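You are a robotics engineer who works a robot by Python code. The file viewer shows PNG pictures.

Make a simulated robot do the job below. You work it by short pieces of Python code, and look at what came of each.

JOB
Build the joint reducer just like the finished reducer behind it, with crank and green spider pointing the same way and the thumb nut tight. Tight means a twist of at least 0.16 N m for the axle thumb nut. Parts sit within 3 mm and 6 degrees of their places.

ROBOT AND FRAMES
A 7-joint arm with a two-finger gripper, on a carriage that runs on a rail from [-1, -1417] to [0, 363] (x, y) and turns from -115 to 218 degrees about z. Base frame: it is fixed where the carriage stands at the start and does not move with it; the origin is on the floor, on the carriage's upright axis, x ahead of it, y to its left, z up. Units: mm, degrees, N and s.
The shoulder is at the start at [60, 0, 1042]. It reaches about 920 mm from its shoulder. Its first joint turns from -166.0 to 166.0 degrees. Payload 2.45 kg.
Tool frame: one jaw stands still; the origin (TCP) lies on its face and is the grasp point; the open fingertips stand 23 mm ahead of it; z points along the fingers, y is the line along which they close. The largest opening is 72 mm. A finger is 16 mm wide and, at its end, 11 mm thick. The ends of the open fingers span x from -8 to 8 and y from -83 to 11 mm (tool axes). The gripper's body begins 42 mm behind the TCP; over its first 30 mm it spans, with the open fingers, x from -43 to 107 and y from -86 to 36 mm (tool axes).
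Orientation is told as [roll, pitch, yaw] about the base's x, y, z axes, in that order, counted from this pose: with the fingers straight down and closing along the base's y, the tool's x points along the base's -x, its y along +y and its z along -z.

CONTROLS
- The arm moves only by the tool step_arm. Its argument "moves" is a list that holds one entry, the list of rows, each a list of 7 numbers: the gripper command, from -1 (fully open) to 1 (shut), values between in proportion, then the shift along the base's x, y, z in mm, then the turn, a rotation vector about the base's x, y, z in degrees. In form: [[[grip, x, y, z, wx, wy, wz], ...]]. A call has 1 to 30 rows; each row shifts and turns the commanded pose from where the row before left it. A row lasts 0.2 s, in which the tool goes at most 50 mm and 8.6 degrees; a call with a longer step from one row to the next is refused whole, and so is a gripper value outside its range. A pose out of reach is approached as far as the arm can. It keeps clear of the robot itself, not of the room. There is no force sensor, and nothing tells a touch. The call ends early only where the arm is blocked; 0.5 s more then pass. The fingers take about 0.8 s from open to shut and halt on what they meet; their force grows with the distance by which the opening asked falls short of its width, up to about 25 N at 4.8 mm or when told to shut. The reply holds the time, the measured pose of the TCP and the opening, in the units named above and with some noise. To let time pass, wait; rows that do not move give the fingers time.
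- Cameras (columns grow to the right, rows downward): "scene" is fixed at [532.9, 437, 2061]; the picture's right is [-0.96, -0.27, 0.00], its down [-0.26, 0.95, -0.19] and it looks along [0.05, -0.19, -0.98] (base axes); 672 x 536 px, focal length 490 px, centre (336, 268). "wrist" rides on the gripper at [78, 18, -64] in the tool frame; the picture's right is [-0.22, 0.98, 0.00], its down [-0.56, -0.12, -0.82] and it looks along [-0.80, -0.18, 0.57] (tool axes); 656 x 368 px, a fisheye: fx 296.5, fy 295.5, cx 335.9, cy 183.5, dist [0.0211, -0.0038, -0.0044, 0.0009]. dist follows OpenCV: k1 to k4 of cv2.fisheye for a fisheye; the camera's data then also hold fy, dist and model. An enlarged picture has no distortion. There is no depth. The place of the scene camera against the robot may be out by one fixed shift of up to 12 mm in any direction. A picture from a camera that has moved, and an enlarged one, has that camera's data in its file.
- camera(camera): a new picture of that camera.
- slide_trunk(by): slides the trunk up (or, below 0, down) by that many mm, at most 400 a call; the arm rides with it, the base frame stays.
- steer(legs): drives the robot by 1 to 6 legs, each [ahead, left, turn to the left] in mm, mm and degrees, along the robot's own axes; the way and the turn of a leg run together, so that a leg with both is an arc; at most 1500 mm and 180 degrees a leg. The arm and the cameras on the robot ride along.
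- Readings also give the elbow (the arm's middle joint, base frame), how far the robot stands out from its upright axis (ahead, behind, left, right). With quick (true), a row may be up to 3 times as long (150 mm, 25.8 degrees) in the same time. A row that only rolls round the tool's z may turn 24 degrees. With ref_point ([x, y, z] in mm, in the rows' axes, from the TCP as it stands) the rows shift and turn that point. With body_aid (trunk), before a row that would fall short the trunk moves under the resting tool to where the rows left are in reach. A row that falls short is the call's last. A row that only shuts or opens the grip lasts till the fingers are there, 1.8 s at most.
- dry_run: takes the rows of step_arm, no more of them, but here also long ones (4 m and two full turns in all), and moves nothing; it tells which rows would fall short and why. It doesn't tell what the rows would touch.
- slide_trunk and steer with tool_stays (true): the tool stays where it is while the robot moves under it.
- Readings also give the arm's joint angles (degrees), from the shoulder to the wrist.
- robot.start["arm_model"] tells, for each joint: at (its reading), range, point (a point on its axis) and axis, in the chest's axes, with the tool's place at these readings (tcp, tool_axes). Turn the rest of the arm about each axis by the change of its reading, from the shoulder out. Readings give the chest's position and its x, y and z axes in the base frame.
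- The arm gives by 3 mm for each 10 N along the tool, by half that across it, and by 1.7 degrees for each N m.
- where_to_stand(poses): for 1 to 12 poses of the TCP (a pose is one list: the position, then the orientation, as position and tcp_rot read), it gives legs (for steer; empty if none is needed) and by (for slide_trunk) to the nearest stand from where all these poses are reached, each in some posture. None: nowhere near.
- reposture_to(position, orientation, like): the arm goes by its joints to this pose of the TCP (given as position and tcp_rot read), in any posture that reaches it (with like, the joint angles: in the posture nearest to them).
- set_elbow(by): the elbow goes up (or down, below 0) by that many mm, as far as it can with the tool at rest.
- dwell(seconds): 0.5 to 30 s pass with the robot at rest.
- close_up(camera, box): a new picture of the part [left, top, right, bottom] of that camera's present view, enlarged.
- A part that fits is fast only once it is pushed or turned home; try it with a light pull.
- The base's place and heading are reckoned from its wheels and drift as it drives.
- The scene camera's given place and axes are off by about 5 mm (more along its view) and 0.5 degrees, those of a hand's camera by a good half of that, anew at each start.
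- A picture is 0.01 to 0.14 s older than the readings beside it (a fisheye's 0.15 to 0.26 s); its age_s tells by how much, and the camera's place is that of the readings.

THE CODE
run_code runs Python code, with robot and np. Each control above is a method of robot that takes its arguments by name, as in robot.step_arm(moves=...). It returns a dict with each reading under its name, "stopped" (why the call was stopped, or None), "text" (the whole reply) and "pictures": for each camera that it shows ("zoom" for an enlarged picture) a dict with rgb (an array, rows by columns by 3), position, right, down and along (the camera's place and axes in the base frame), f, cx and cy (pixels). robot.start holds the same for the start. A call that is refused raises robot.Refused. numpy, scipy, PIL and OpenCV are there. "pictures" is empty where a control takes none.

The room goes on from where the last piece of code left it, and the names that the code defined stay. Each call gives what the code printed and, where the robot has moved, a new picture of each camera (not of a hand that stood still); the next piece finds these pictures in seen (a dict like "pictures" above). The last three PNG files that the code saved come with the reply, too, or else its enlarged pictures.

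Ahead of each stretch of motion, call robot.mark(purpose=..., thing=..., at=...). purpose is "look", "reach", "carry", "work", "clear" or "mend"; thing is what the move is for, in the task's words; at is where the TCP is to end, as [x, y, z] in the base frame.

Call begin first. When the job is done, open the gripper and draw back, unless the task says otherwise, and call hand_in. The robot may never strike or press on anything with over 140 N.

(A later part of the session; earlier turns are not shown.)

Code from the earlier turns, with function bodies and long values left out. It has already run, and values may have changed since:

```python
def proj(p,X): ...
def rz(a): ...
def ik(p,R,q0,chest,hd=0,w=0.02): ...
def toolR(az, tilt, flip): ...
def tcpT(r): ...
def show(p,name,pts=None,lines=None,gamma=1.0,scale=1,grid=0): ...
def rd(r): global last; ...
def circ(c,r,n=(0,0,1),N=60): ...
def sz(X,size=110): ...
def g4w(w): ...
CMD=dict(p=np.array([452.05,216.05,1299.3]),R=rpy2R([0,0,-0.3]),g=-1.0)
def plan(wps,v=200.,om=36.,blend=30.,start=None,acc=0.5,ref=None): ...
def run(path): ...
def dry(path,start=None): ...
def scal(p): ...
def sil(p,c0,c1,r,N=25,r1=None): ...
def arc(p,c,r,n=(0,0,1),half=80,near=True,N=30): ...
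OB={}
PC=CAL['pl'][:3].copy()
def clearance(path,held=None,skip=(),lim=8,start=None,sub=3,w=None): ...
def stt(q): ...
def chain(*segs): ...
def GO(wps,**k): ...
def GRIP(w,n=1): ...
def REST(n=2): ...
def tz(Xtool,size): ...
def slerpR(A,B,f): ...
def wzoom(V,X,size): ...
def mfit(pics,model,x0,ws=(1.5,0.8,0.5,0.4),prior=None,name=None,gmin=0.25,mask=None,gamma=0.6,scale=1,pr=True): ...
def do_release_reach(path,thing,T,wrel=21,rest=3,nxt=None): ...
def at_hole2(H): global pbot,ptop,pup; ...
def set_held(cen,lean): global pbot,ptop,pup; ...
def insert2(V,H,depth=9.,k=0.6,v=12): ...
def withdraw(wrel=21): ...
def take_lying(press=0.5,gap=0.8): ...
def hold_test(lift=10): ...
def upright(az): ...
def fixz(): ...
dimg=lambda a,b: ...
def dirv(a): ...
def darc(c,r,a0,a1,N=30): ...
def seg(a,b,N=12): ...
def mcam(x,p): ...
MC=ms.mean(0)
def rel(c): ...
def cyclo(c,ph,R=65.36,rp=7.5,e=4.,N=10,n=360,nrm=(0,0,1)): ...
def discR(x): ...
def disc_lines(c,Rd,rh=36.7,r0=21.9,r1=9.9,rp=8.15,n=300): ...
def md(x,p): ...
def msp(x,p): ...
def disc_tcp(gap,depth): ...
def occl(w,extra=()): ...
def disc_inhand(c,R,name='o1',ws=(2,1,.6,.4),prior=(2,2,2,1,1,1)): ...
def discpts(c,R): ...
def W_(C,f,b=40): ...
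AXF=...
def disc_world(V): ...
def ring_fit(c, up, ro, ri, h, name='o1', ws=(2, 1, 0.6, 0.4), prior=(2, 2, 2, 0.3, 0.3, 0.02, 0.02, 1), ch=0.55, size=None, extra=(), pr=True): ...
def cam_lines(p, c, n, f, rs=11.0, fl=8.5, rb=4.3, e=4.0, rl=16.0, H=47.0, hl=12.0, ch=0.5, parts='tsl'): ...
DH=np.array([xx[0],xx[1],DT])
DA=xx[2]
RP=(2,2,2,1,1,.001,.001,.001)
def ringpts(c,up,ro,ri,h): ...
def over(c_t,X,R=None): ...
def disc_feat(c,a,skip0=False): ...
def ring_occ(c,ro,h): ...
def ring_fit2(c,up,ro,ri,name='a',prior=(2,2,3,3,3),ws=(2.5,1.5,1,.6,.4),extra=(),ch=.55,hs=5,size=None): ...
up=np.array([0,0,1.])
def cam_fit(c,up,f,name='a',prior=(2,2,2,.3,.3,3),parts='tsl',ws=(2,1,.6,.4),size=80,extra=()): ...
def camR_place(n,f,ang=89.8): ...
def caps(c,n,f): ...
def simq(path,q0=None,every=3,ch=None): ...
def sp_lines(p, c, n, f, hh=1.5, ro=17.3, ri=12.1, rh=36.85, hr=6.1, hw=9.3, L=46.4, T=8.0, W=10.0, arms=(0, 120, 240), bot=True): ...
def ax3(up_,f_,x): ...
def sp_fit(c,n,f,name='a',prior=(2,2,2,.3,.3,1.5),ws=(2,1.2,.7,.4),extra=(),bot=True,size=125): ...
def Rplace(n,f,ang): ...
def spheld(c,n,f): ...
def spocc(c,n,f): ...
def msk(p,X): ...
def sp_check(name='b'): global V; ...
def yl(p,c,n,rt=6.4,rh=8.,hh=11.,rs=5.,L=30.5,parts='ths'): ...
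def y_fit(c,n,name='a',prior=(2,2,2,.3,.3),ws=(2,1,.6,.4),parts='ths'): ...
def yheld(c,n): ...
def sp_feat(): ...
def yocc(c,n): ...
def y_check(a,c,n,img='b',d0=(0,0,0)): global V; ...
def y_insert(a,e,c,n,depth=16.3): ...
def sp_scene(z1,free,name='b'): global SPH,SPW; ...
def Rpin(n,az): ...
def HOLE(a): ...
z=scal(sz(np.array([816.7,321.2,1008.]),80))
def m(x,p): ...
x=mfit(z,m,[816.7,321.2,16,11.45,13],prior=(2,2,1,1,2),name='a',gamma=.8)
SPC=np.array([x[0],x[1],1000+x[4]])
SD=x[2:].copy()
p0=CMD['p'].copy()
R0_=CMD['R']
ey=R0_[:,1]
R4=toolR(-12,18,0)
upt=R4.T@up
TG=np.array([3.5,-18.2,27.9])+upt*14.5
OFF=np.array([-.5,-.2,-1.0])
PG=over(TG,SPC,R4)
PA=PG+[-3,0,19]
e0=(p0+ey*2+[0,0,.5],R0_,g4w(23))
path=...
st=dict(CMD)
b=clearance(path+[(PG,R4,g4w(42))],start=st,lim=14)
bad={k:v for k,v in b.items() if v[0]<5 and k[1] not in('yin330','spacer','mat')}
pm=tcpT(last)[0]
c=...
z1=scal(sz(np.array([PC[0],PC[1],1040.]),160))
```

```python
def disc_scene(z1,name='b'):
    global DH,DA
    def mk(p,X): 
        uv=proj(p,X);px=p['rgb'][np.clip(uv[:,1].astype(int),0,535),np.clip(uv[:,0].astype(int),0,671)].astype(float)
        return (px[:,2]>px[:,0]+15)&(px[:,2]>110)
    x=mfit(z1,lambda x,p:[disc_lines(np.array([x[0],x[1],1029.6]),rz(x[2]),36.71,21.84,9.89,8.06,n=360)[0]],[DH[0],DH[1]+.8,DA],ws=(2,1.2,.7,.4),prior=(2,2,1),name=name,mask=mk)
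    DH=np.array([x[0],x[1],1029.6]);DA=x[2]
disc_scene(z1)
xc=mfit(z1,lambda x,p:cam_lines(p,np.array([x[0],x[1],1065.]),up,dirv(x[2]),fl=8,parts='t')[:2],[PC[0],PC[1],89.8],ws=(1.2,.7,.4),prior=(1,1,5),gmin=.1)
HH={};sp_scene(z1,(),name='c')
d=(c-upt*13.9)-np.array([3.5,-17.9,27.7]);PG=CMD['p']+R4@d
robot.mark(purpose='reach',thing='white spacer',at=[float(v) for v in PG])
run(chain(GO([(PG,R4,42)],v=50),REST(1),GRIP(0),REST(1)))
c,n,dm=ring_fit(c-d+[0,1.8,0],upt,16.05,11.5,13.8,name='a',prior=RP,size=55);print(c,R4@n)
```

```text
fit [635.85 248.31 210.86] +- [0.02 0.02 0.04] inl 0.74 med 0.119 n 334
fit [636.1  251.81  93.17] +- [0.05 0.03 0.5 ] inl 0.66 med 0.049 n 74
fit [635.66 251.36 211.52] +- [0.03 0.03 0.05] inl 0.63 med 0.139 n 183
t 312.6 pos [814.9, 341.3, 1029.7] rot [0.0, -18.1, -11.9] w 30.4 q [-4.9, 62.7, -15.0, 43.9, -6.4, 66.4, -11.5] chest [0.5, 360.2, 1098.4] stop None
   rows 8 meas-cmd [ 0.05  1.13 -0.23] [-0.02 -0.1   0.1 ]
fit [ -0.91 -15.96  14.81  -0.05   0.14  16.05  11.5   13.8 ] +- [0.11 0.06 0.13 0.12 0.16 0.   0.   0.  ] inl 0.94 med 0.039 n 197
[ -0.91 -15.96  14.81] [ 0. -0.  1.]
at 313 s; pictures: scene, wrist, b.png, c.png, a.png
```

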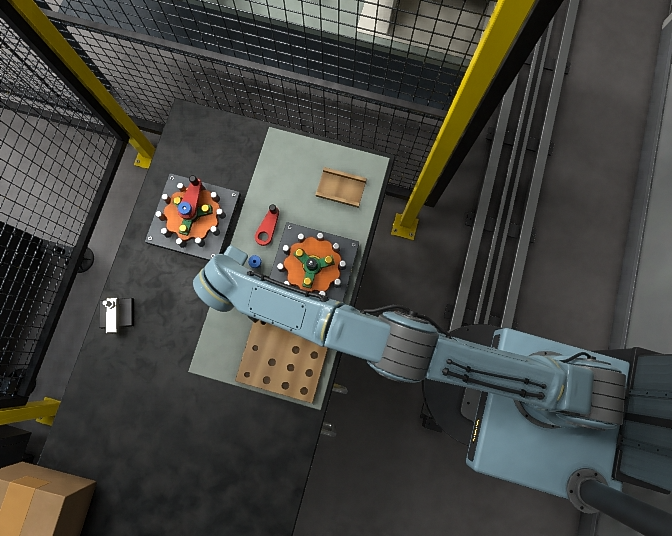

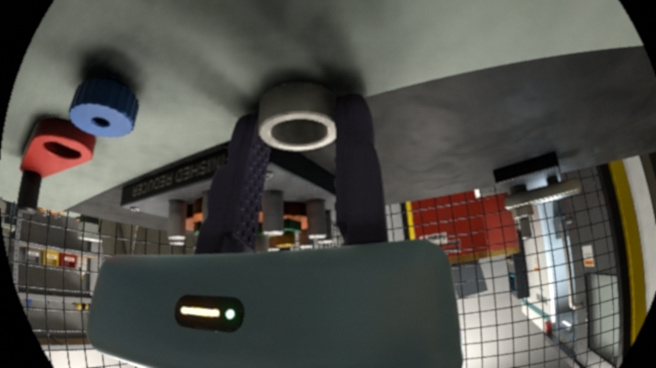

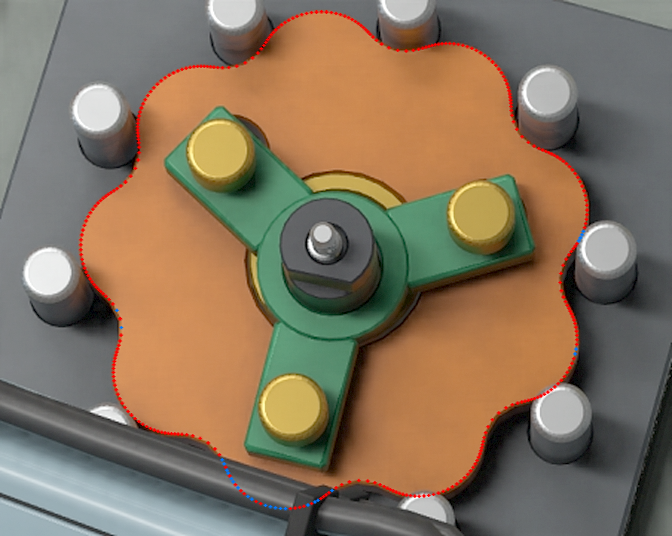

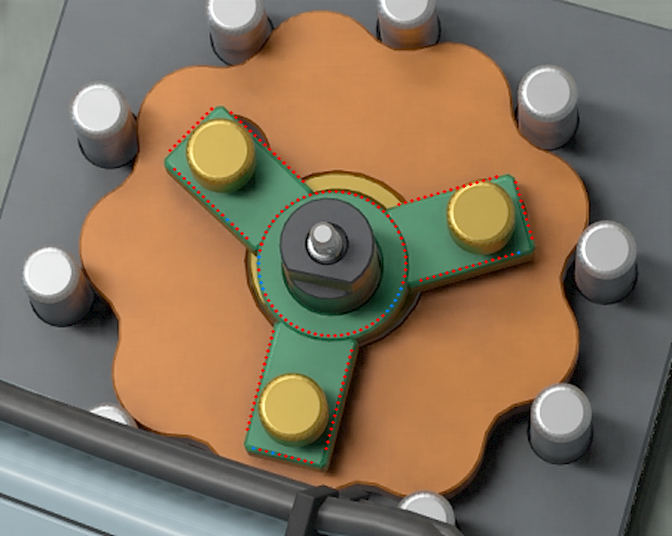

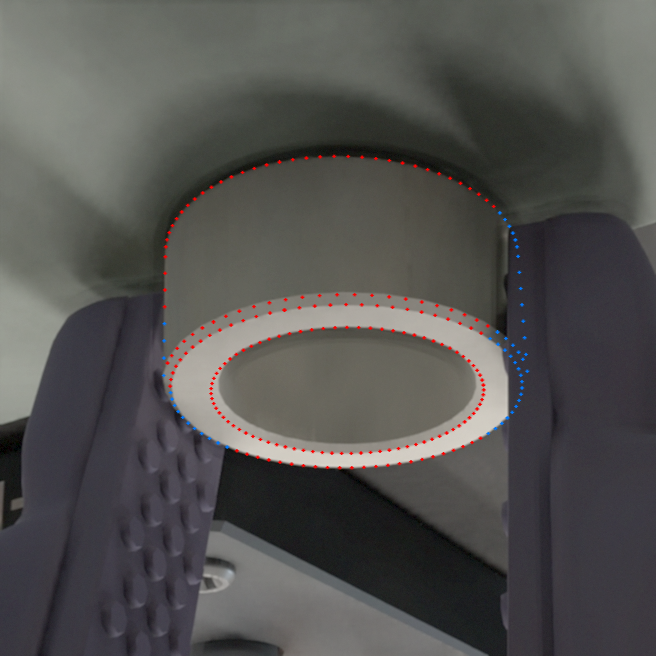

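```python
cs,ns=c.copy(),upt.copy();OB.pop('spacer',None)
for a in(90,210,330):OB['yin%d'%a]=('c',HOLE(a)[:2],8,1039.,1050.6)
R5=toolR(-29,18,0);OFF=np.array([-.6,-.3,-1.5])
PF=over(cs,np.array([PC[0],PC[1],1040.3+13.8]),R5);print(PF)
held=np.vstack([circ(cs-ns*h,r_,ns,N=30) for h in(0,7,13.8) for r_ in(16,11.5)])
p0=CMD['p'].copy()
path=chain(GO([(p0+[-2,0,20],R4,0,14),(np.array([735,305,1100.]),slerpR(R4,R5,.5),0,40),(PF+[4,2,47],R5,0,8),(PF+[0,0,28],R5,0)],v=62,acc=.6),REST(3))
b=clearance(path+[(PF+[0,0,1],R5,1.),(PF+[0,0,1],R5,g4w(37))],held=held,w=32,lim=12);simq(path,every=6)
robot.mark(purpose='carry',thing='white spacer',at=[float(v) for v in PF])
run(path)
c,n,dm=ring_fit(cs,ns,16.05,11.5,13.8,name='a',prior=RP,size=55)
def rocc(c,n,r,h): return [('l',c-n*h/2+np.array([0,1.,0])*k,c-n*h/2+np.cross(n,[0,1.,0])*j,h/2+3.5) for k in(-(r-h/2),r-h/2) for j in(-(r-h/2),r-h/2)]
V=locate6(img='b',held=rocc(c,n,16,13.8),extra=dict(**disc_feat(DH,DA,True)),skip=('s0','s1','s2','s3','dh0','dh1','dh2'),ws=(2.5,1.5,1,.6,.4),rp=.15)
print('bottom',V['p']+V['R']@(c-n*13.8),V['R']@n,PC)
```

```text
[ 639.65  268.75 1069.4 ]
clear(27 rows): {'held-camin': (-0.4, 25), 'held-sphub': (2.3, 26), 'held-sp90': (2.8, 25), 'held-sp210': (2.8, 25), 'held-sp330': (2.8, 25), 'held-mat': (3.0, 0), 'fmov-yin210': (3.1, 26), 'ffix-yin90': (3.6, 25), 'ffix-sphub': (4.1, 25), 'fmov-sphub': (4.1, 25), 'fmov-camin': (4.3, 26), 'ffix-mat': (4.8, 0), 'fmov-mat': (4.8, 0), 'ffix-sp90': (5.1, 26), 'fmov-sp210': (5.1, 26), 'held-axle': (5.3, 19), 'ffix-camin': (5.3, 25), 'held-table': (8.6, 0), 'ffix-table': (10.4, 0), 'fmov-table': (10.4, 0), 'fmov-axle': (10.7, 20)}
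[[  0  -4  63 -15  43  -7  67 -12   0]
 [  6  -5  53 -17  58  -6  63  -9   0]
 [ 12  -7  42 -20  75  -4  56  -4   0]
 [ 18  -9  33 -23  91  -3  49   1   0]
 [ 24  -8  33 -23  93  -2  45   1   0]]
t 317.7 pos [640.6, 270.6, 1097.6] rot [-0.1, -18.1, -28.8] w 30.4 q [-8.4, 33.2, -22.0, 93.3, -2.3, 44.8, 1.8] chest [0.4, 360.2, 1098.4] stop None
   rows 25 meas-cmd [0.95 1.85 0.2 ] [-0.13 -0.04  0.17]
fit [ -0.74 -15.88  14.65  -0.08   0.31  16.05  11.5   13.8 ] +- [0.13 0.07 0.15 0.12 0.16 0.   0.   0.  ] inl 0.98 med 0.055 n 196
fit [-0.01  0.89 -0.47  0.01 -0.03  0.07] +- [0.11 0.07 0.05 0.05 0.06 0.06] inl 0.74 med 0.100 n 277
    ['h18', 'h54', 'h198', 'h234', 'h270', 'd0', 'd3', 'd4', 'd5'] true-cmd [-0.48  1.49 -1.84] read-true [0.44 0.31 1.5 ]
bottom [ 636.2   253.83 1068.08] [-0. -0.  1.] [ 636.07  251.85 1017.98]
at 318 s; pictures: scene, wrist, a.png, b.png
```

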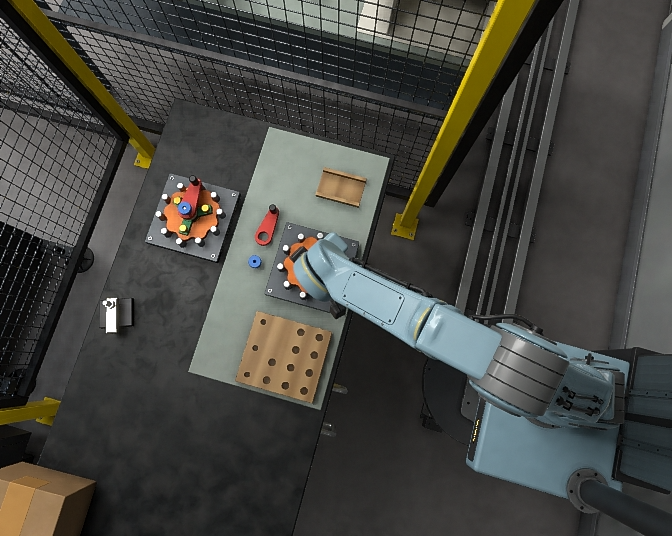

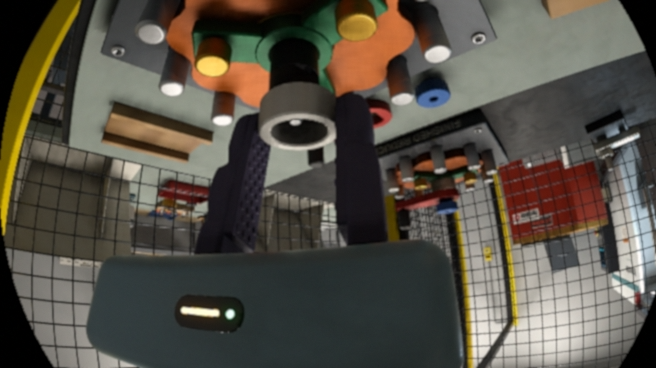

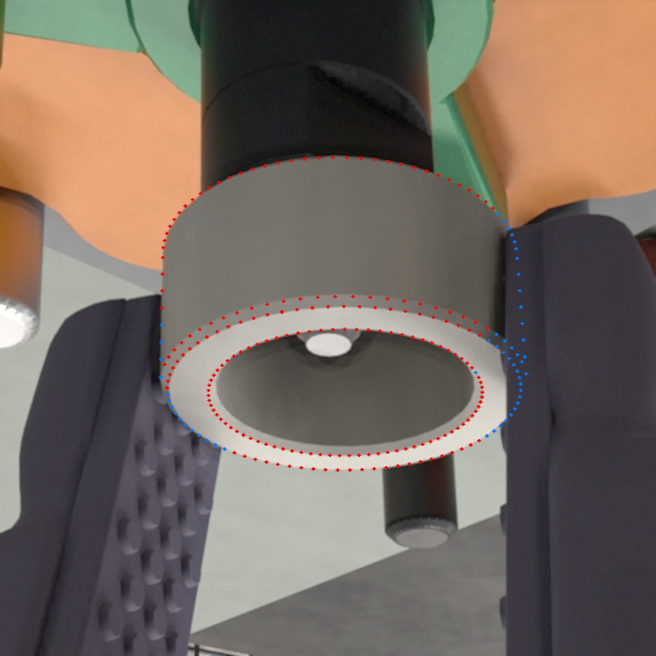

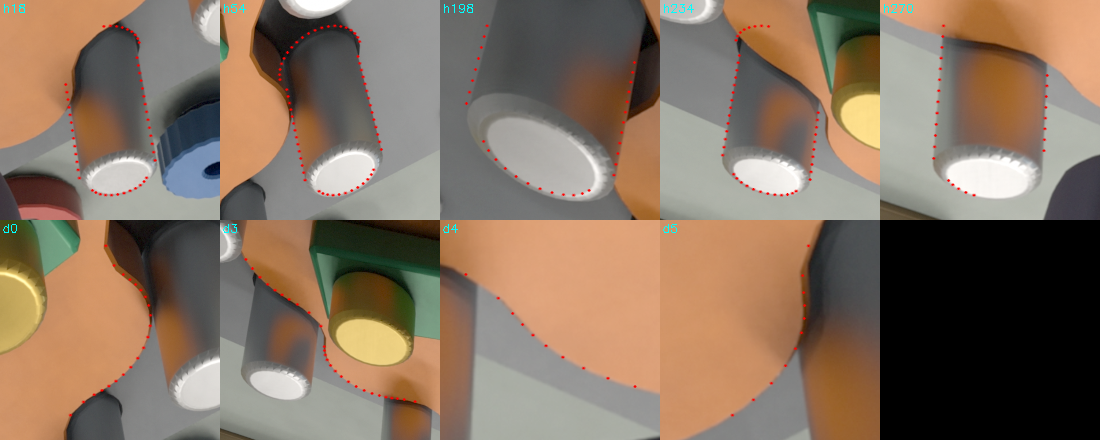

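```python
z=wzoom(V,np.array([PC[0],PC[1],1062.]),55)
def shm(x,p):
    C=np.array([PC[0],PC[1],0])+x[:3]
    return [circ(C+[0,0,1075.7],2.1,N=24)]+sil(p,C+[0,0,1043],C+[0,0,1054],11,N=20)
x=mfit(z,shm,[0,0,0],ws=(1.2,.7,.4),prior=(.7,.7,.3),name='a',gamma=.5,gmin=.15)
print('spacer bottom rel. shaft',V['p']+V['R']@(c-n*13.8)-np.r_[PC[:2],1065]-x)
```

```text
fit [-0.26 -0.46 -0.02] +- [0.13 0.15 0.12] inl 0.83 med 0.019 n 64
spacer bottom rel. shaft [0.38 2.44 3.1 ]
at 318 s; pictures: a.png
```

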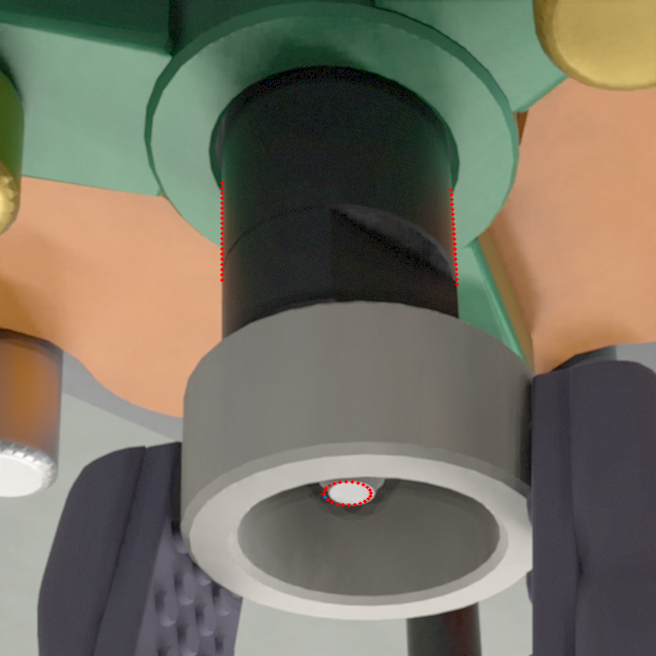

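```python
P=CMD['p']+[-.3,-2.25,0]
run(chain(GO([(P+[0,0,-1.2],R5,0,.6),(P+[0,0,-9.5],R5,0)],v=15),REST(2)))
def sp_rel():
    global c,n,V
    c,n,dm=ring_fit(cs,ns,16.05,11.5,13.8,name='a',prior=RP,size=55)
    V=locate6(held=rocc(c,n,16,13.8),extra=dict(**disc_feat(DH,DA,True),**AXF),skip=('s0','s1','s2','s3','dh0','dh1','dh2'),ws=(2.5,1.5,1,.6,.4),rp=.15)
    B=V['p']+V['R']@(c-n*13.8);print('bottom',B,V['R']@n)
    z=wzoom(V,np.array([PC[0],PC[1],1065.]),55)
    x=mfit(z,lambda x,p:[circ(np.r_[PC[:2],1075.7]+x,2.1,N=24)],[0,0,0],ws=(1.2,.7,.4),prior=(.7,.7,.2),name='b',gamma=.5,gmin=.15)
    print('rel',B[:2]-PC[:2]-x[:2]);return np.r_[B[:2]-PC[:2]-x[:2],B[2]]
e=sp_rel()
```

```text
t 319.6 pos [639.1, 268.1, 1087.4] rot [-0.1, -18.1, -28.8] w 30.4 q [-8.0, 33.8, -21.6, 94.0, -1.6, 43.3, 1.9] chest [0.5, 360.2, 1098.4] stop None
   rows 9 meas-cmd [-0.25  1.6  -0.5 ] [-0.13 -0.04  0.17]
fit [ -2.26 -16.66  17.03  -1.87   0.55  16.05  11.5   13.8 ] +- [0.16 0.1  0.19 0.14 0.21 0.   0.   0.  ] inl 0.70 med 0.096 n 193
fit [ 0.09  1.37 -0.09  0.04  0.   -0.08] +- [0.07 0.07 0.04 0.05 0.05 0.05] inl 0.85 med 0.105 n 262
    ['h18', 'h54', 'h198', 'h234', 'q0', 'd0', 'd3', 'd5', 'axtop'] true-cmd [-0.59  1.65 -1.45] read-true [ 0.13 -0.49  1.13]
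bottom [ 636.9   250.3  1057.18] [ 0.02 -0.02  1.  ]
fit [-0.11 -0.18 -0.  ] +- [0.19 0.2  0.13] inl 1.00 med 0.013 n 25
rel [ 0.93 -1.38]
at 320 s; pictures: scene, wrist, a.png, b.png
```

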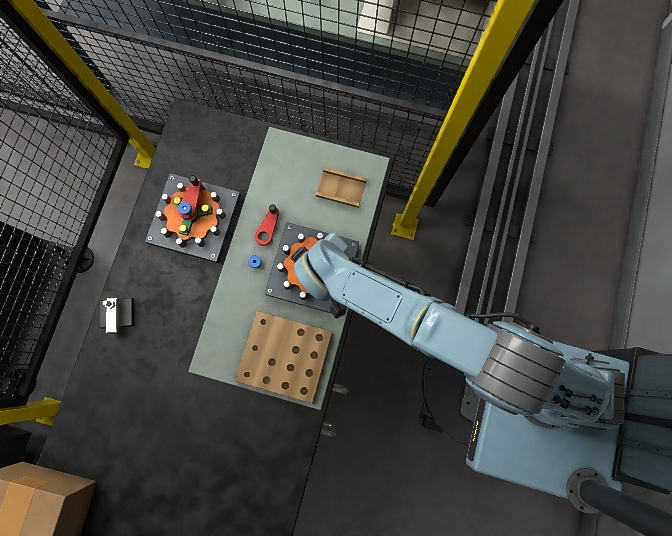

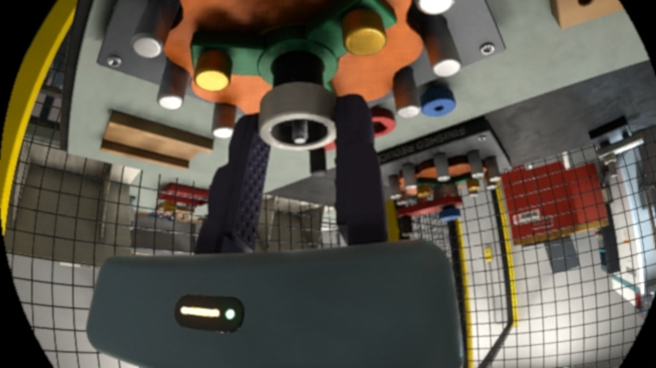

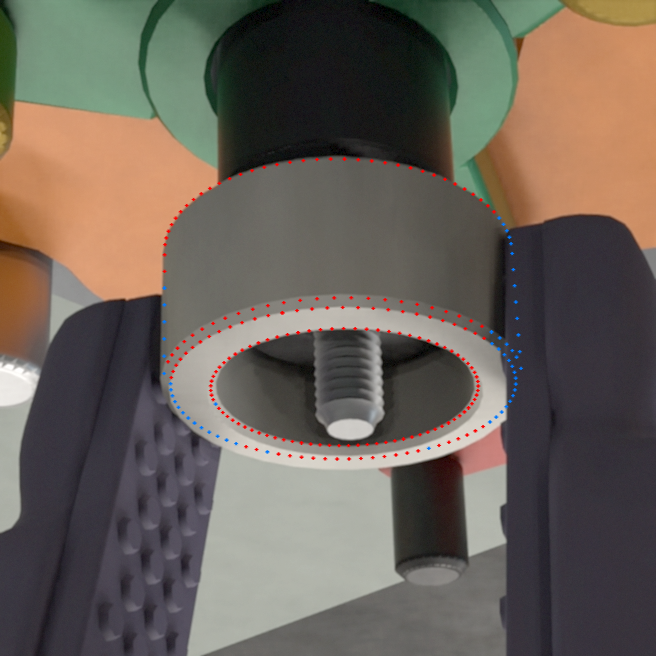

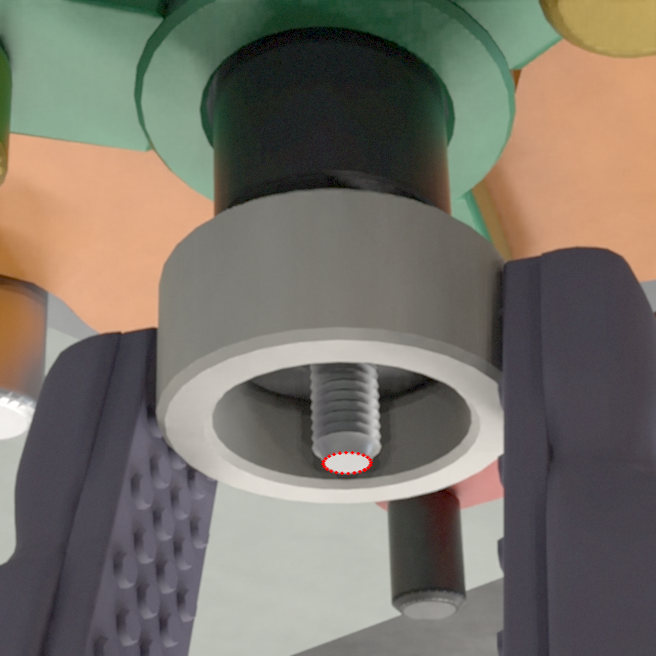

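```python
cs=np.array([-.8,-15.9,14.72])
c,n,dm=ring_fit(cs,ns,16.05,11.5,13.8,name='a',prior=RP,size=55,ws=(.6,.4))
B=V['p']+V['R']@(c-n*13.8);e=B[:2]-PC[:2]-np.array([-.11,-.18]);print(B,e)
if np.linalg.norm(e)<.9:
    P=CMD['p']-np.r_[e*.7,0]
    run(chain(GO([(P+[0,0,-1.5],R5,0,1),(P+[0,0,1040.6-B[2]],R5,0)],v=20),REST(2)))
    c,n,dm=ring_fit(cs,ns,16.05,11.5,13.8,name='a',prior=RP,size=55,ws=(.8,.6,.4))
    V=locate6(held=rocc(c,n,16,13.8),extra=dict(**disc_feat(DH,DA,True),**AXF),skip=('s0','s1','s2','s3','dh0','dh1','dh2'),ws=(2.5,1.5,1,.6,.4),rp=.15,d0=(0,1,0))
    print('bottom',V['p']+V['R']@(c-n*13.8),V['R']@n)
```

```text
fit [ -0.69 -15.84  14.57  -0.11   0.35  16.05  11.5   13.8 ] +- [0.13 0.07 0.15 0.12 0.16 0.   0.   0.  ] inl 0.98 med 0.043 n 196
[ 635.67  251.85 1059.02] [-0.29  0.18]
t 321.7 pos [639.8, 267.6, 1068.9] rot [-0.1, -18.1, -28.8] w 30.4 q [-7.5, 35.2, -21.0, 95.1, -0.3, 40.3, 2.4] chest [0.4, 360.2, 1098.4] stop None
   rows 10 meas-cmd [ 0.24  1.23 -0.58] [-0.13 -0.04  0.17]
fit [ -0.97 -16.04  14.94  -0.1    0.21  16.05  11.5   13.8 ] +- [0.12 0.07 0.15 0.15 0.19 0.   0.   0.  ] inl 0.92 med 0.056 n 193
fit [ 0.26  0.03 -0.19  0.09 -0.02 -0.02] +- [0.04 0.04 0.03 0.03 0.04 0.03] inl 0.79 med 0.093 n 281
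    ['h18', 'h54', 'h90', 'h198', 'h234', 'q0', 'd0', 'd3', 'd5', 'axtop'] true-cmd [-0.45  1.32 -1.95] read-true [-0.08 -0.13  0.82]
bottom [ 636.27  251.04 1039.81] [-0. -0.  1.]
at 322 s; pictures: scene, wrist, a.png
```

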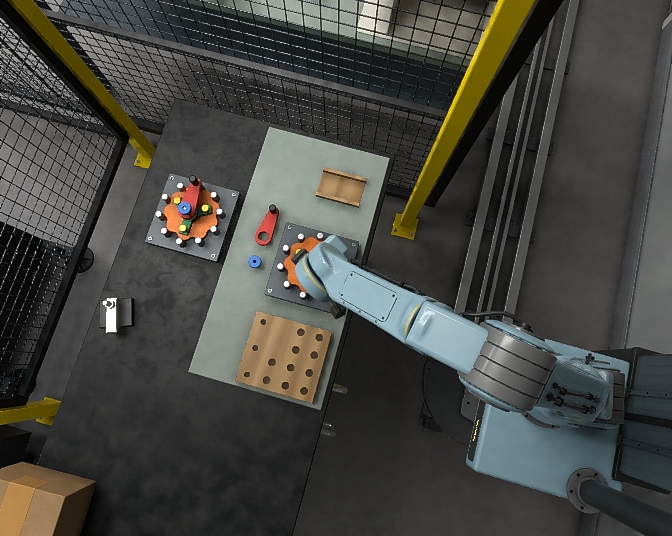

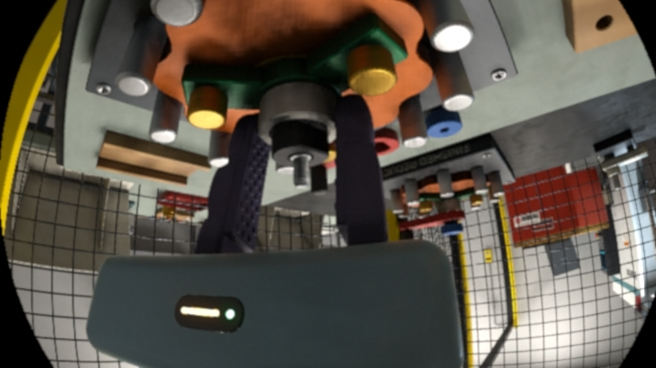

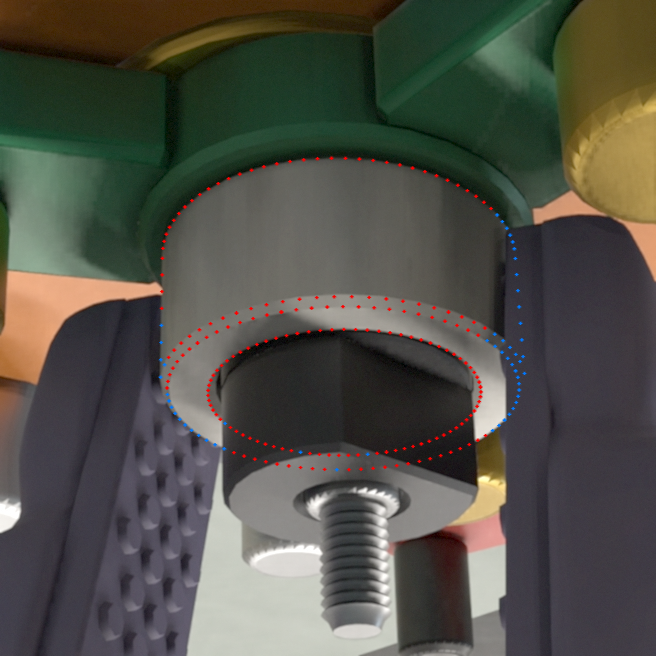

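```python
z=wzoom(V,np.array([PC[0],PC[1],1063.]),36)
def fm(x,p):
    C=np.r_[PC[:2],1065.]+x[:3];f=dirv(x[3]);s=np.cross(up,f);ra=10.5;fa=x[4]-.5;h=np.arccos(fa/ra);w=np.sqrt(ra*ra-fa*fa)
    t=np.linspace(h+.15,np.radians(150),30);t2=np.linspace(-h-.15,-np.radians(75),14)
    return [C+ra*(np.outer(np.cos(t),f)+np.outer(np.sin(t),s)),C+ra*(np.outer(np.cos(t2),f)+np.outer(np.sin(t2),s)),seg(C+f*fa-s*w*.85,C+f*fa+s*w*.85,30)]
x=mfit(z,fm,[0,-.3,0,91,8.],ws=(1,.6,.4,.3),prior=(.5,.5,.3,5,.2),name='a',gamma=.5,gmin=.1)
z2=scal(sz(np.array([757,185,1010.]),150));show(z2,'b',gamma=.7)
z3=scal(sz(np.array([MC[0],MC[1]-28,1060.]),150));show(z3,'c',gamma=.7)
```

```text
fit [-0.47  0.13 -0.71 92.86  8.01] +- [0.18 0.21 0.13 0.83 0.1 ] inl 0.95 med 0.018 n 74
at 322 s; pictures: a.png, b.png, c.png
```

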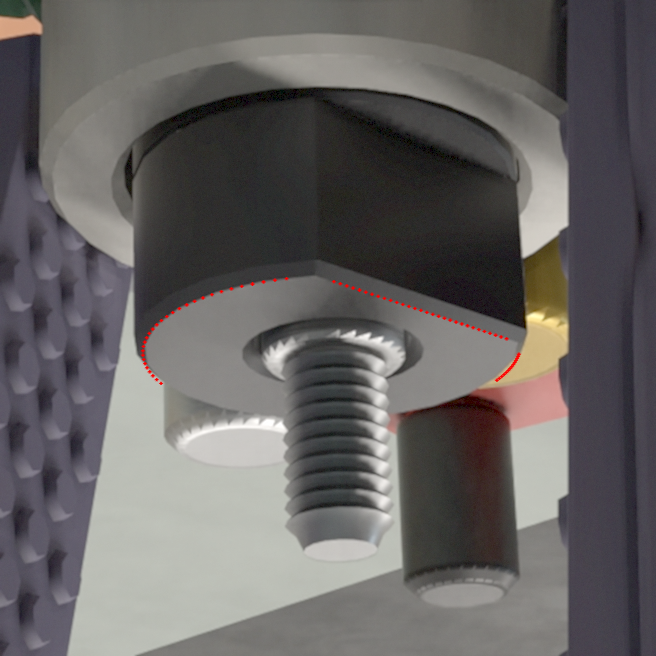

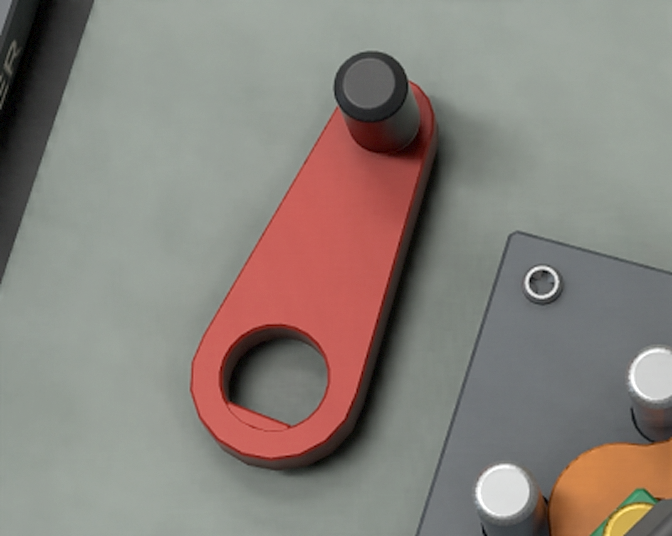

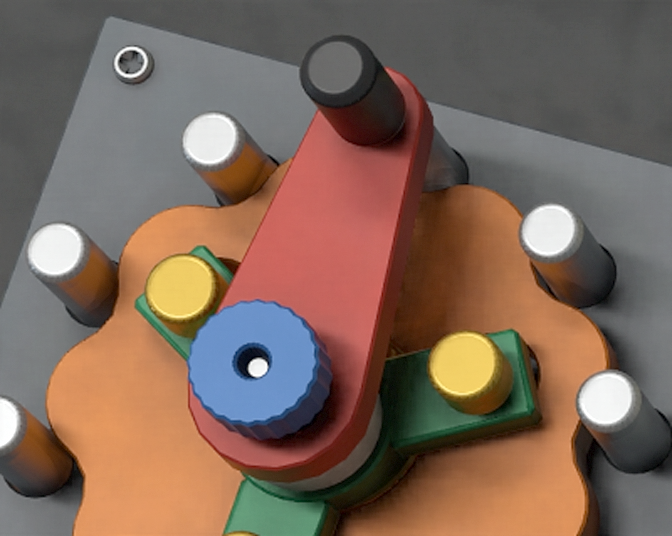

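```python
FLAT=93.
def cr_lines(p,c,n,f,D=62.,KH=25.,ro=18.5,ri=12.,fl=8.5,re=10.5,kt=5.8,kr=8.,T=10.,parts='hokK'):
    # c: centre of the hole on the top face; f: toward the knob
    s=np.cross(n,f);K=c+f*D;o=[];al=np.arcsin((ro-re)/D)
    def ar(C,r,a0,a1,N): t=np.linspace(a0,a1,N);return C+r*(np.outer(np.cos(t),f)+np.outer(np.sin(t),s))
    if 'h' in parts:
        w=np.sqrt(11.5**2-fl**2);o+=[ar(c,ri,-2.25,2.25,50),seg(c-f*fl-s*w*.8,c-f*fl+s*w*.8,16)]
    if 'o' in parts:
        a=np.pi/2-al;o+=[ar(c,ro,a,2*np.pi-a,44)]
        for g in(1,-1):
            u=f*np.cos(a)+g*s*np.sin(a);A=c+u*ro;B=K+u*re;o+=[seg(A+(B-A)*.05,A+(B-A)*.8,30)]
    if 'k' in parts:o+=[circ(K+n*KH,kt,n,N=30)]
    if 'K' in parts:o+=sil(p,K+n*3,K+n*(KH-3),kr,N=12)
    return o
x=mfit(z2,lambda x,p:cr_lines(p,np.array([x[0],x[1],1010.]),up,dirv(x[2]),*x[3:]),[759.5,213,264.8,62,25,18.5,12,8.5,10.5,5.8,8],ws=(2.5,1.5,1,.6,.4),prior=(2,2,2,2,2,1,.5,.5,1,.7,.3),name='a',gamma=.7)
CRC=np.array([x[0],x[1],1010.]);CRA=x[2];CD=x[3:].copy()
xm=mfit(z3,lambda x,p:cr_lines(p,np.array([x[0],x[1],x[3]]),up,dirv(x[2]),*CD,parts='okK'),[MC[0],MC[1],270,1058.],ws=(2.5,1.5,1,.6,.4),prior=(.1,.1,3,3),name='b',gamma=.7)
```

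```text
fit [760.   212.49 264.28  62.45  27.58  18.18  11.82   8.8   10.68   6.36   7.99] +- [0.03 0.05 0.06 0.09 0.31 0.03 0.04 0.07 0.05 0.06 0.05] inl 0.85 med 0.050 n 216
fit [ 922.39  210.75  269.78 1059.12] +- [0.06 0.05 0.06 0.17] inl 0.77 med 0.066 n 145
at 322 s; pictures: a.png, b.png
```

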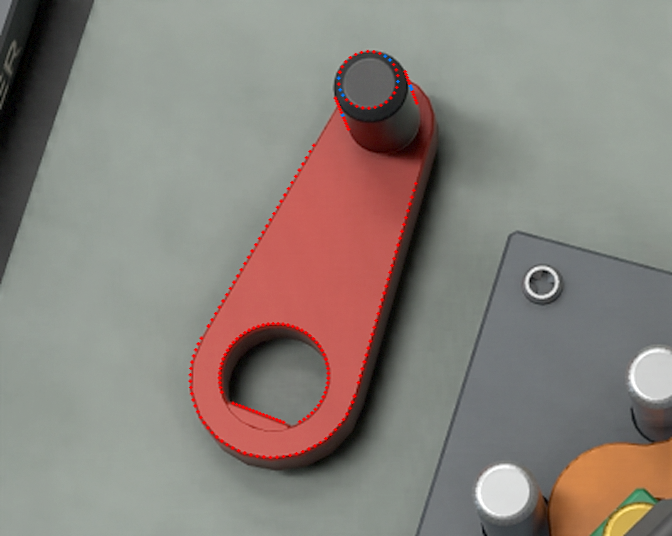

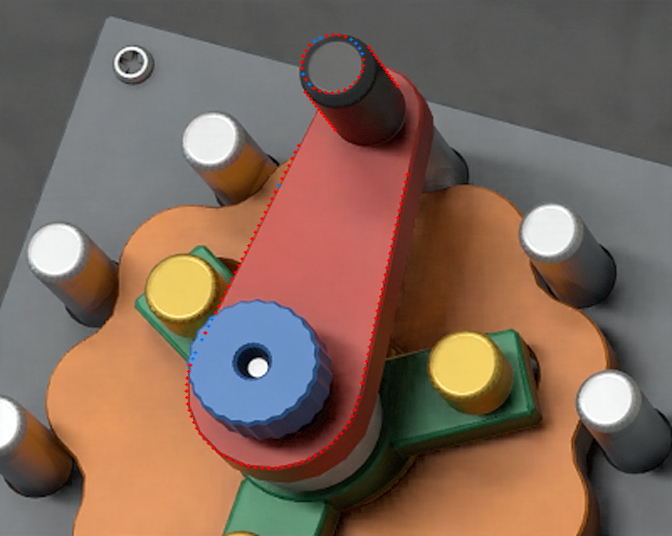

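```python
OB['spin']=('c',PC[:2].copy(),16,1040.,1054.2)
KN=CRC+dirv(CRA)*62.3+[0,0,26.5];OB['knob']=('c',KN[:2],8,1000.,KN[2])
p0=CMD['p'].copy();R0_=CMD['R'];ey=R0_[:,1]
R6=toolR(CRA-270,10,0);upt=R6.T@up
TG=np.array([0,-10.3,13.5])+upt*10.5
OFF=np.array([-.6,.3,-1.3])
PG=over(TG,KN,R6);PA=PG+[-2,0,29];print(PG,PA)
e0=(p0+ey*1.8+[0,0,.8],R0_,g4w(36))
path=[e0]+plan([(p0+ey*2+[0,0,44],R0_,36,12),(np.array([700,208,1114.]),slerpR(R0_,R6,.55),30,30),(PA+[-5,5,18],R6,27,12),(PA,R6,27)],v=150,om=36,start=stt(e0),acc=.6)
st=dict(CMD);st['g']=g4w(36)
b=clearance(path+[(PG,R6,g4w(27))],start=st,lim=12);simq(path+[(PG,R6,0)]);dry(path+[(PG,R6,0)])
```

```text
[ 753.08  160.68 1040.59] [ 751.08  160.68 1069.59]
clear(12 rows): {'ffix-spin': (-1.0, 0), 'ffix-crank': (1.7, 11), 'ffix-knob': (2.0, 11), 'ffix-sphub': (3.5, 0), 'ffix-camin': (3.8, 0), 'fmov-spin': (3.8, 1), 'fmov-yin210': (3.9, 0), 'ffix-sp90': (4.5, 0), 'fmov-sphub': (4.6, 0), 'ffix-yin90': (4.7, 0), 'fmov-sp210': (5.8, 0), 'fmov-crank': (7.7, 11), 'fmov-camin': (8.5, 2), 'fmov-knob': (8.9, 11), 'ffix-axle': (11.0, 0)}
[[  0  -7  35 -21  95   0  41   2   0]
 [  3  -7  33 -22  90  -4  49   0   0]
 [  6   6  45 -14  67  -7  67 -25   0]
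 [  9  13  57 -11  45 -11  81 -39   0]
 [ 11  13  59 -11  47  -9  76 -37   0]]
dry: every row is in reach
at 322 s; pictures: scene, wrist
```

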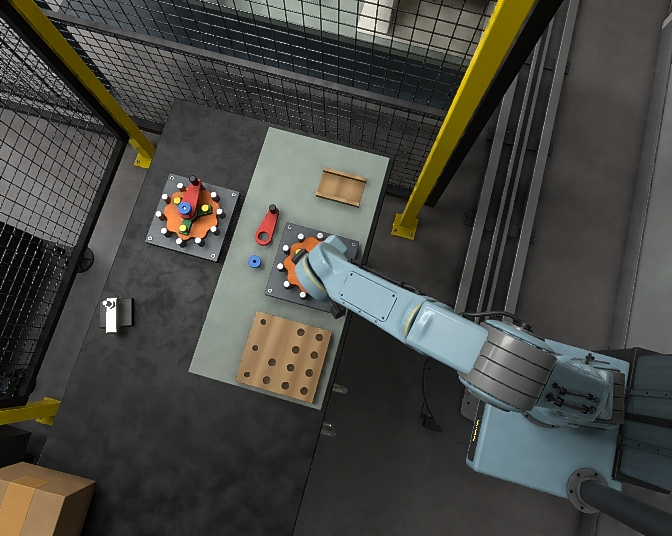

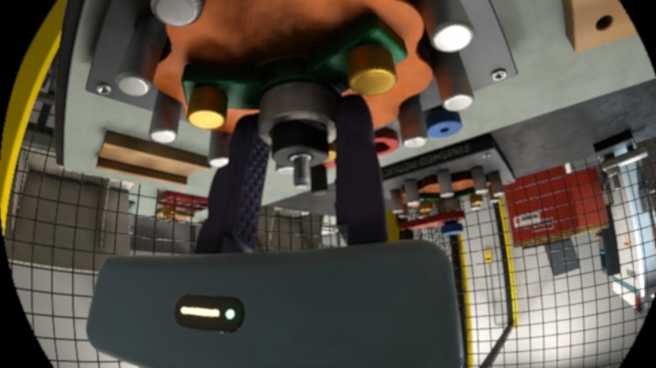

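```python
do_release_reach(path,'white spacer',PG,wrel=36,rest=3,nxt='red crank')
pm=tcpT(last)[0];pt=(pm-[.5,.3,1.1])*.6+(CMD['p']+OFF)*.4
ct=R6.T@(CRC-pt);ft=R6.T@dirv(CRA)
z=tz(ct+ft*32+upt*8,115)
x=mfit(z,lambda x,p:cr_lines(p,x[:3],*ax3(upt,ft,x[3:6]),x[6],x[7],*CD[2:6],x[8],8.),np.r_[ct,0,0,0,62.3,26.5,5.8],ws=(3,2,1,.6,.4),prior=(2,2,2,.2,.2,1,.3,1.5,.6),name='a',gamma=.6,mask=occl(27))
z1=scal(sz(np.array([PC[0],PC[1],1040.]),160));show(z1,'b',gamma=.6,lines=[circ([PC[0],PC[1],1054.],15.5)])
```

```text
t 322.3 pos [640.0, 267.5, 1068.5] rot [-0.1, -18.1, -28.8] w 35.7 q [-7.5, 35.3, -21.0, 95.2, -0.2, 40.2, 2.4] chest [0.4, 360.2, 1098.3] stop None
   rows 1 meas-cmd [ 0.44  1.13 -0.98] [-0.13 -0.04  0.17]
t 325.2 pos [752.1, 161.4, 1070.6] rot [-0.1, -10.0, -5.6] w 26.6 q [12.5, 58.0, -10.2, 45.1, -11.3, 80.2, -38.1] chest [0.4, 360.2, 1098.4] stop None
   rows 14 meas-cmd [1.02 0.72 1.01] [-0.1   0.01  0.1 ]
fit [ 6.56 52.85 58.49 -0.08  0.11  0.14 62.53 26.43  5.92] +- [0.11 0.07 0.19 0.12 0.12 0.12 0.11 0.12 0.05] inl 0.87 med 0.057 n 220
at 325 s; pictures: scene, wrist, a.png, b.png
```

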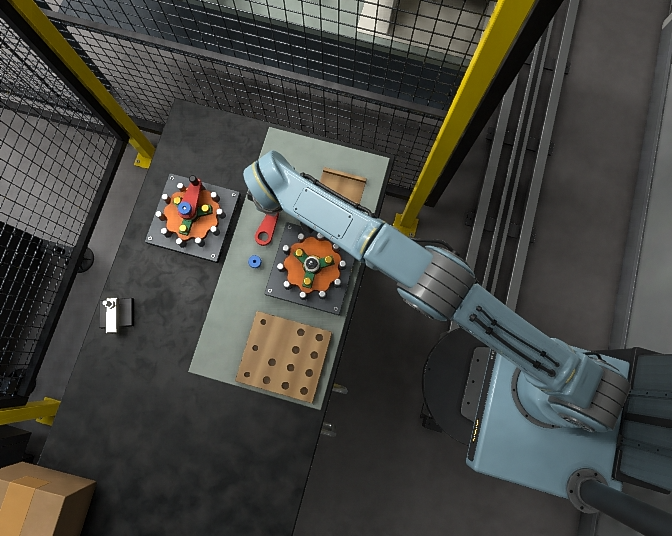

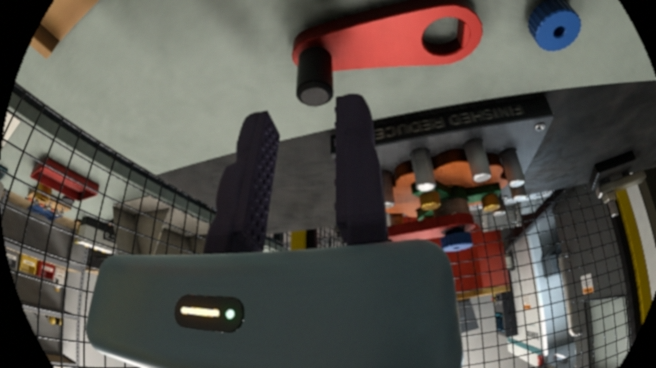

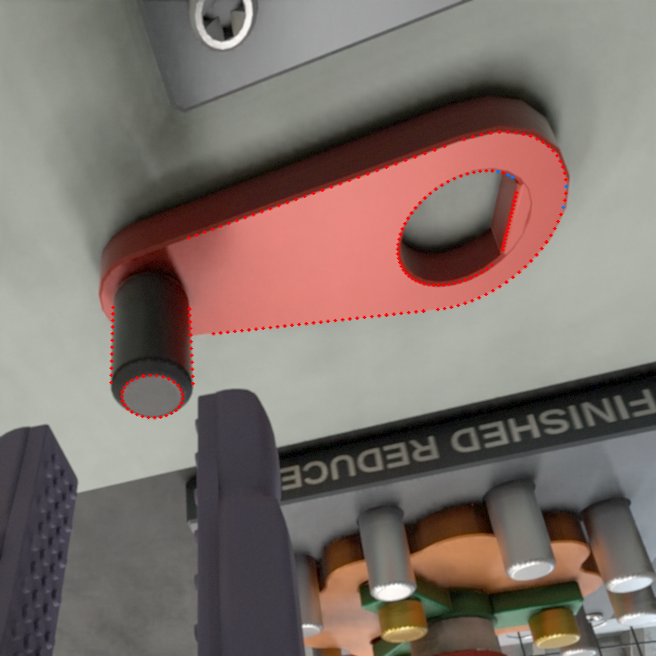

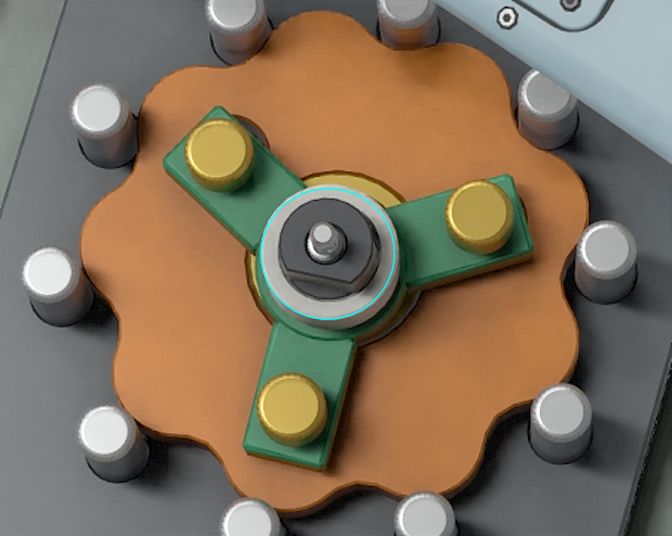

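```python
xc=mfit(z1,lambda x,p:cam_lines(p,np.array([x[0],x[1],1064.6]),up,dirv(x[2]),fl=8,parts='t')[:2],[PC[0],PC[1],93],ws=(.8,.6,.4),prior=(1,1,5),gmin=.1)
disc_scene(z1,'b')
CD[0],CD[1],CD[6]=x[6],x[7],x[8]
def cr_fit(c,n,f,name='a',prior=(1.5,1.5,1.5,1,1,1.5),ws=(2,1.2,.7,.4),parts='hokK',extra=()):
    z=tz(c+f*30+n*6,115)
    x=mfit(z,lambda x,p:cr_lines(p,x[:3],*ax3(n,f,x[3:6]),*CD,parts=parts),np.r_[c,0,0,0],ws=ws,prior=prior,name=name,gamma=.6,mask=occl(last['width'],extra))
    return (x[:3],)+ax3(n,f,x[3:6])
c=x[:3];n,f=ax3(upt,ft,x[3:6]);K=c+f*CD[0]+n*CD[1]
d=K-(TG+[0,.3,0]);PG=CMD['p']+R6@d;print(K,PG-CMD['p'])
robot.mark(purpose='reach',thing='red crank',at=[float(v) for v in PG])
run(chain(GO([(np.r_[PG[:2],PG[2]+22],R6,27,6),(PG,R6,27)],v=70),REST(1),GRIP(0),REST(1)))
c,n,f=cr_fit(c-d+[0,1.9,0],n,f);print(c,R6@n,R6@f,c+f*CD[0]+n*CD[1])
```

```text
fit [636.22 251.73  93.3 ] +- [0.05 0.03 0.49] inl 0.69 med 0.082 n 74
fit [635.86 248.3  210.93] +- [0.02 0.02 0.03] inl 0.65 med 0.129 n 347
[ 1.8  -9.73 32.62] [  1.56   0.12 -29.64]
t 327.4 pos [753.5, 161.9, 1039.3] rot [-0.1, -9.9, -5.6] w 14.7 q [12.5, 59.6, -9.7, 47.2, -9.9, 75.6, -36.7] chest [0.5, 360.2, 1098.4] stop None
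   rows 8 meas-cmd [ 0.86  1.1  -0.65] [-0.09  0.11  0.1 ]
fit [ 3.05 54.43 28.01  0.04 -0.1  -0.09] +- [0.08 0.05 0.1  0.11 0.16 0.23] inl 0.82 med 0.070 n 185
[ 3.05 54.43 28.01] [ 0. -0.  1.] [-0.1 -1.  -0. ] [-1.61 -8.1   2.  ]
at 327 s; pictures: scene, wrist, b.png, a.png
```

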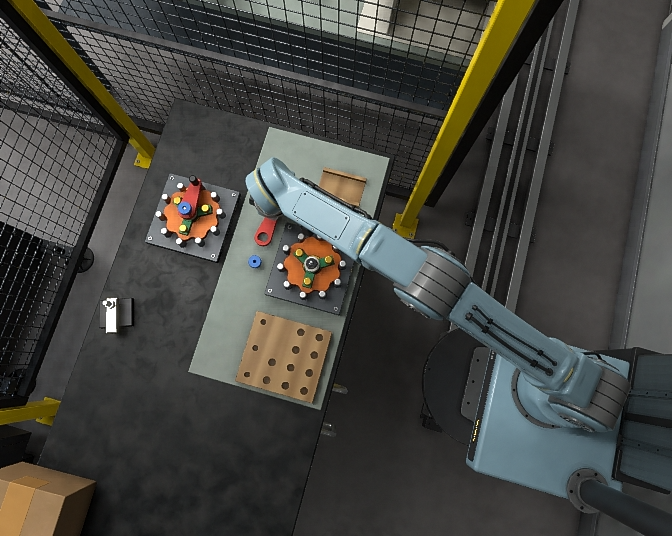

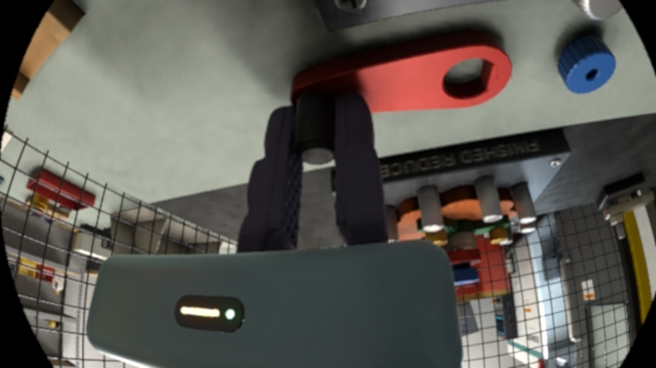

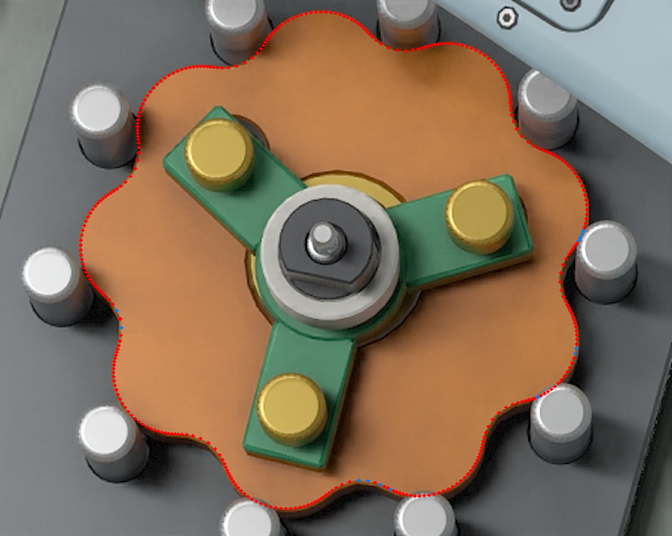

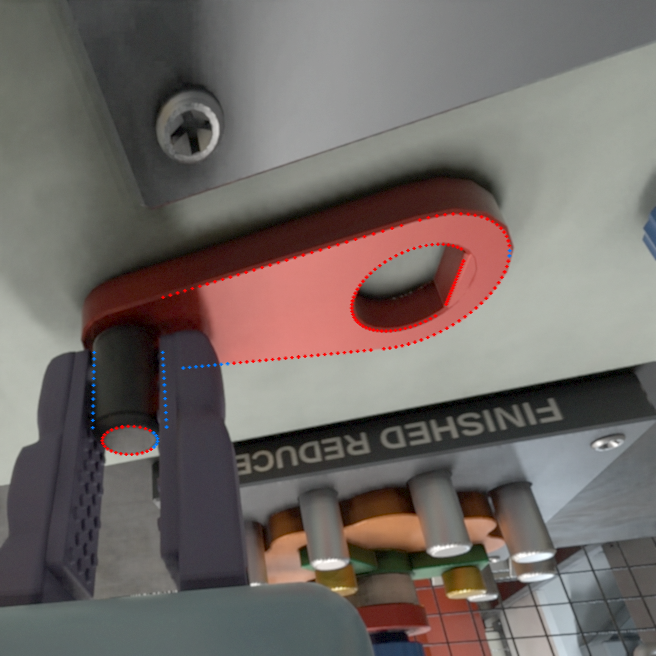

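```python
ck,nk,fk=c.copy(),n.copy(),f.copy();OB.pop('knob',None);OB.pop('crank',None)
def crheld(c,n,f):
    s=np.cross(n,f);K=c+f*62.5
    return np.vstack([np.vstack([circ(c-n*h,18.7,n,N=24),circ(c-n*h,11.5,n,N=24),circ(K-n*h,11,n,N=16),seg(c+s*18.7-n*h,K+s*11-n*h,10),seg(c-s*18.7-n*h,K-s*11-n*h,10),seg(c+f*12-n*h,K-n*h,8)]) for h in(0,10)])
R7=Rplace(nk,fk,FLAT+180-.3);CF=np.array([PC[0],PC[1],1064.7]);PF=over(ck,CF,R7);print(PF)
p0=CMD['p'].copy();W1=p0+[0,0,30];W2=np.array([712,178,1112.])
full=chain(GO([(W1,R6,0,18),(W2,slerpR(R6,R7,.6),0,30),(PF+[3,-1,34],R7,0,6),(PF+[0,0,14],R7,0)],v=70,acc=.6))
clearance(full,held=crheld(ck,nk,fk),w=16,lim=12);simq(full,every=5)
robot.mark(purpose='carry',thing='red crank',at=[float(v) for v in PF])
run(chain(GO([(W1,R6,0,18),(W1*.45+W2*.55,slerpR(R6,R7,.33),0)],v=60,acc=.6),REST(2)))
c,n,f=cr_fit(ck,nk,fk);print(c,CMD['R']@n)
```

```text
[ 637.31  197.1  1094.12]
clear(16 rows): {'held-mat': (2.6, 0), 'held-camin': (5.0, 15), 'held-axle': (5.8, 14), 'held-table': (8.2, 0)}
Traceback (most recent call last):
  File "code173", line 8, in <module>
    clearance(full,held=crheld(ck,nk,fk),w=16,lim=12);simq(full,every=5)
                                                      ~~~~^^^^^^^^^^^^^^
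  File "code130", line 5, in simq
    q,e,er=ik(p,R,q,ch,w=0.05)
           ~~^^^^^^^^^^^^^^^^^
  File "code7", line 28, in ik
    s=least_squares(f,np.clip(q0,LO+.1,HI-.1),bounds=(LO,HI))
  File "code7", line 26, in f
    pp,RR=fk(q,chest,hd)
          ~~^^^^^^^^^^^^
TypeError: 'numpy.ndarray' object is not callable
at 327 s; pictures: none, as the robot has not moved
```

```python
import linecache
fcr=fk.copy()
L7=linecache.getlines(ik.__code__.co_filename);txt=''.join(L7)
i=txt.find('def fk(');j=txt.find('\ndef ',i+5);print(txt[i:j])
```

```text
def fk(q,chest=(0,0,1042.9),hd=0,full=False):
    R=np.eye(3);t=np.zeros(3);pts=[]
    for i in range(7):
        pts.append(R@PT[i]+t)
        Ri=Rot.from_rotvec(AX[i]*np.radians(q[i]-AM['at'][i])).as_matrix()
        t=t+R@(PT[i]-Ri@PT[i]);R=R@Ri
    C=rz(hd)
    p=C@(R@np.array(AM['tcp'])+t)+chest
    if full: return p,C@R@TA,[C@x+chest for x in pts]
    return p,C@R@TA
at 327 s; pictures: none, as the robot has not moved
```

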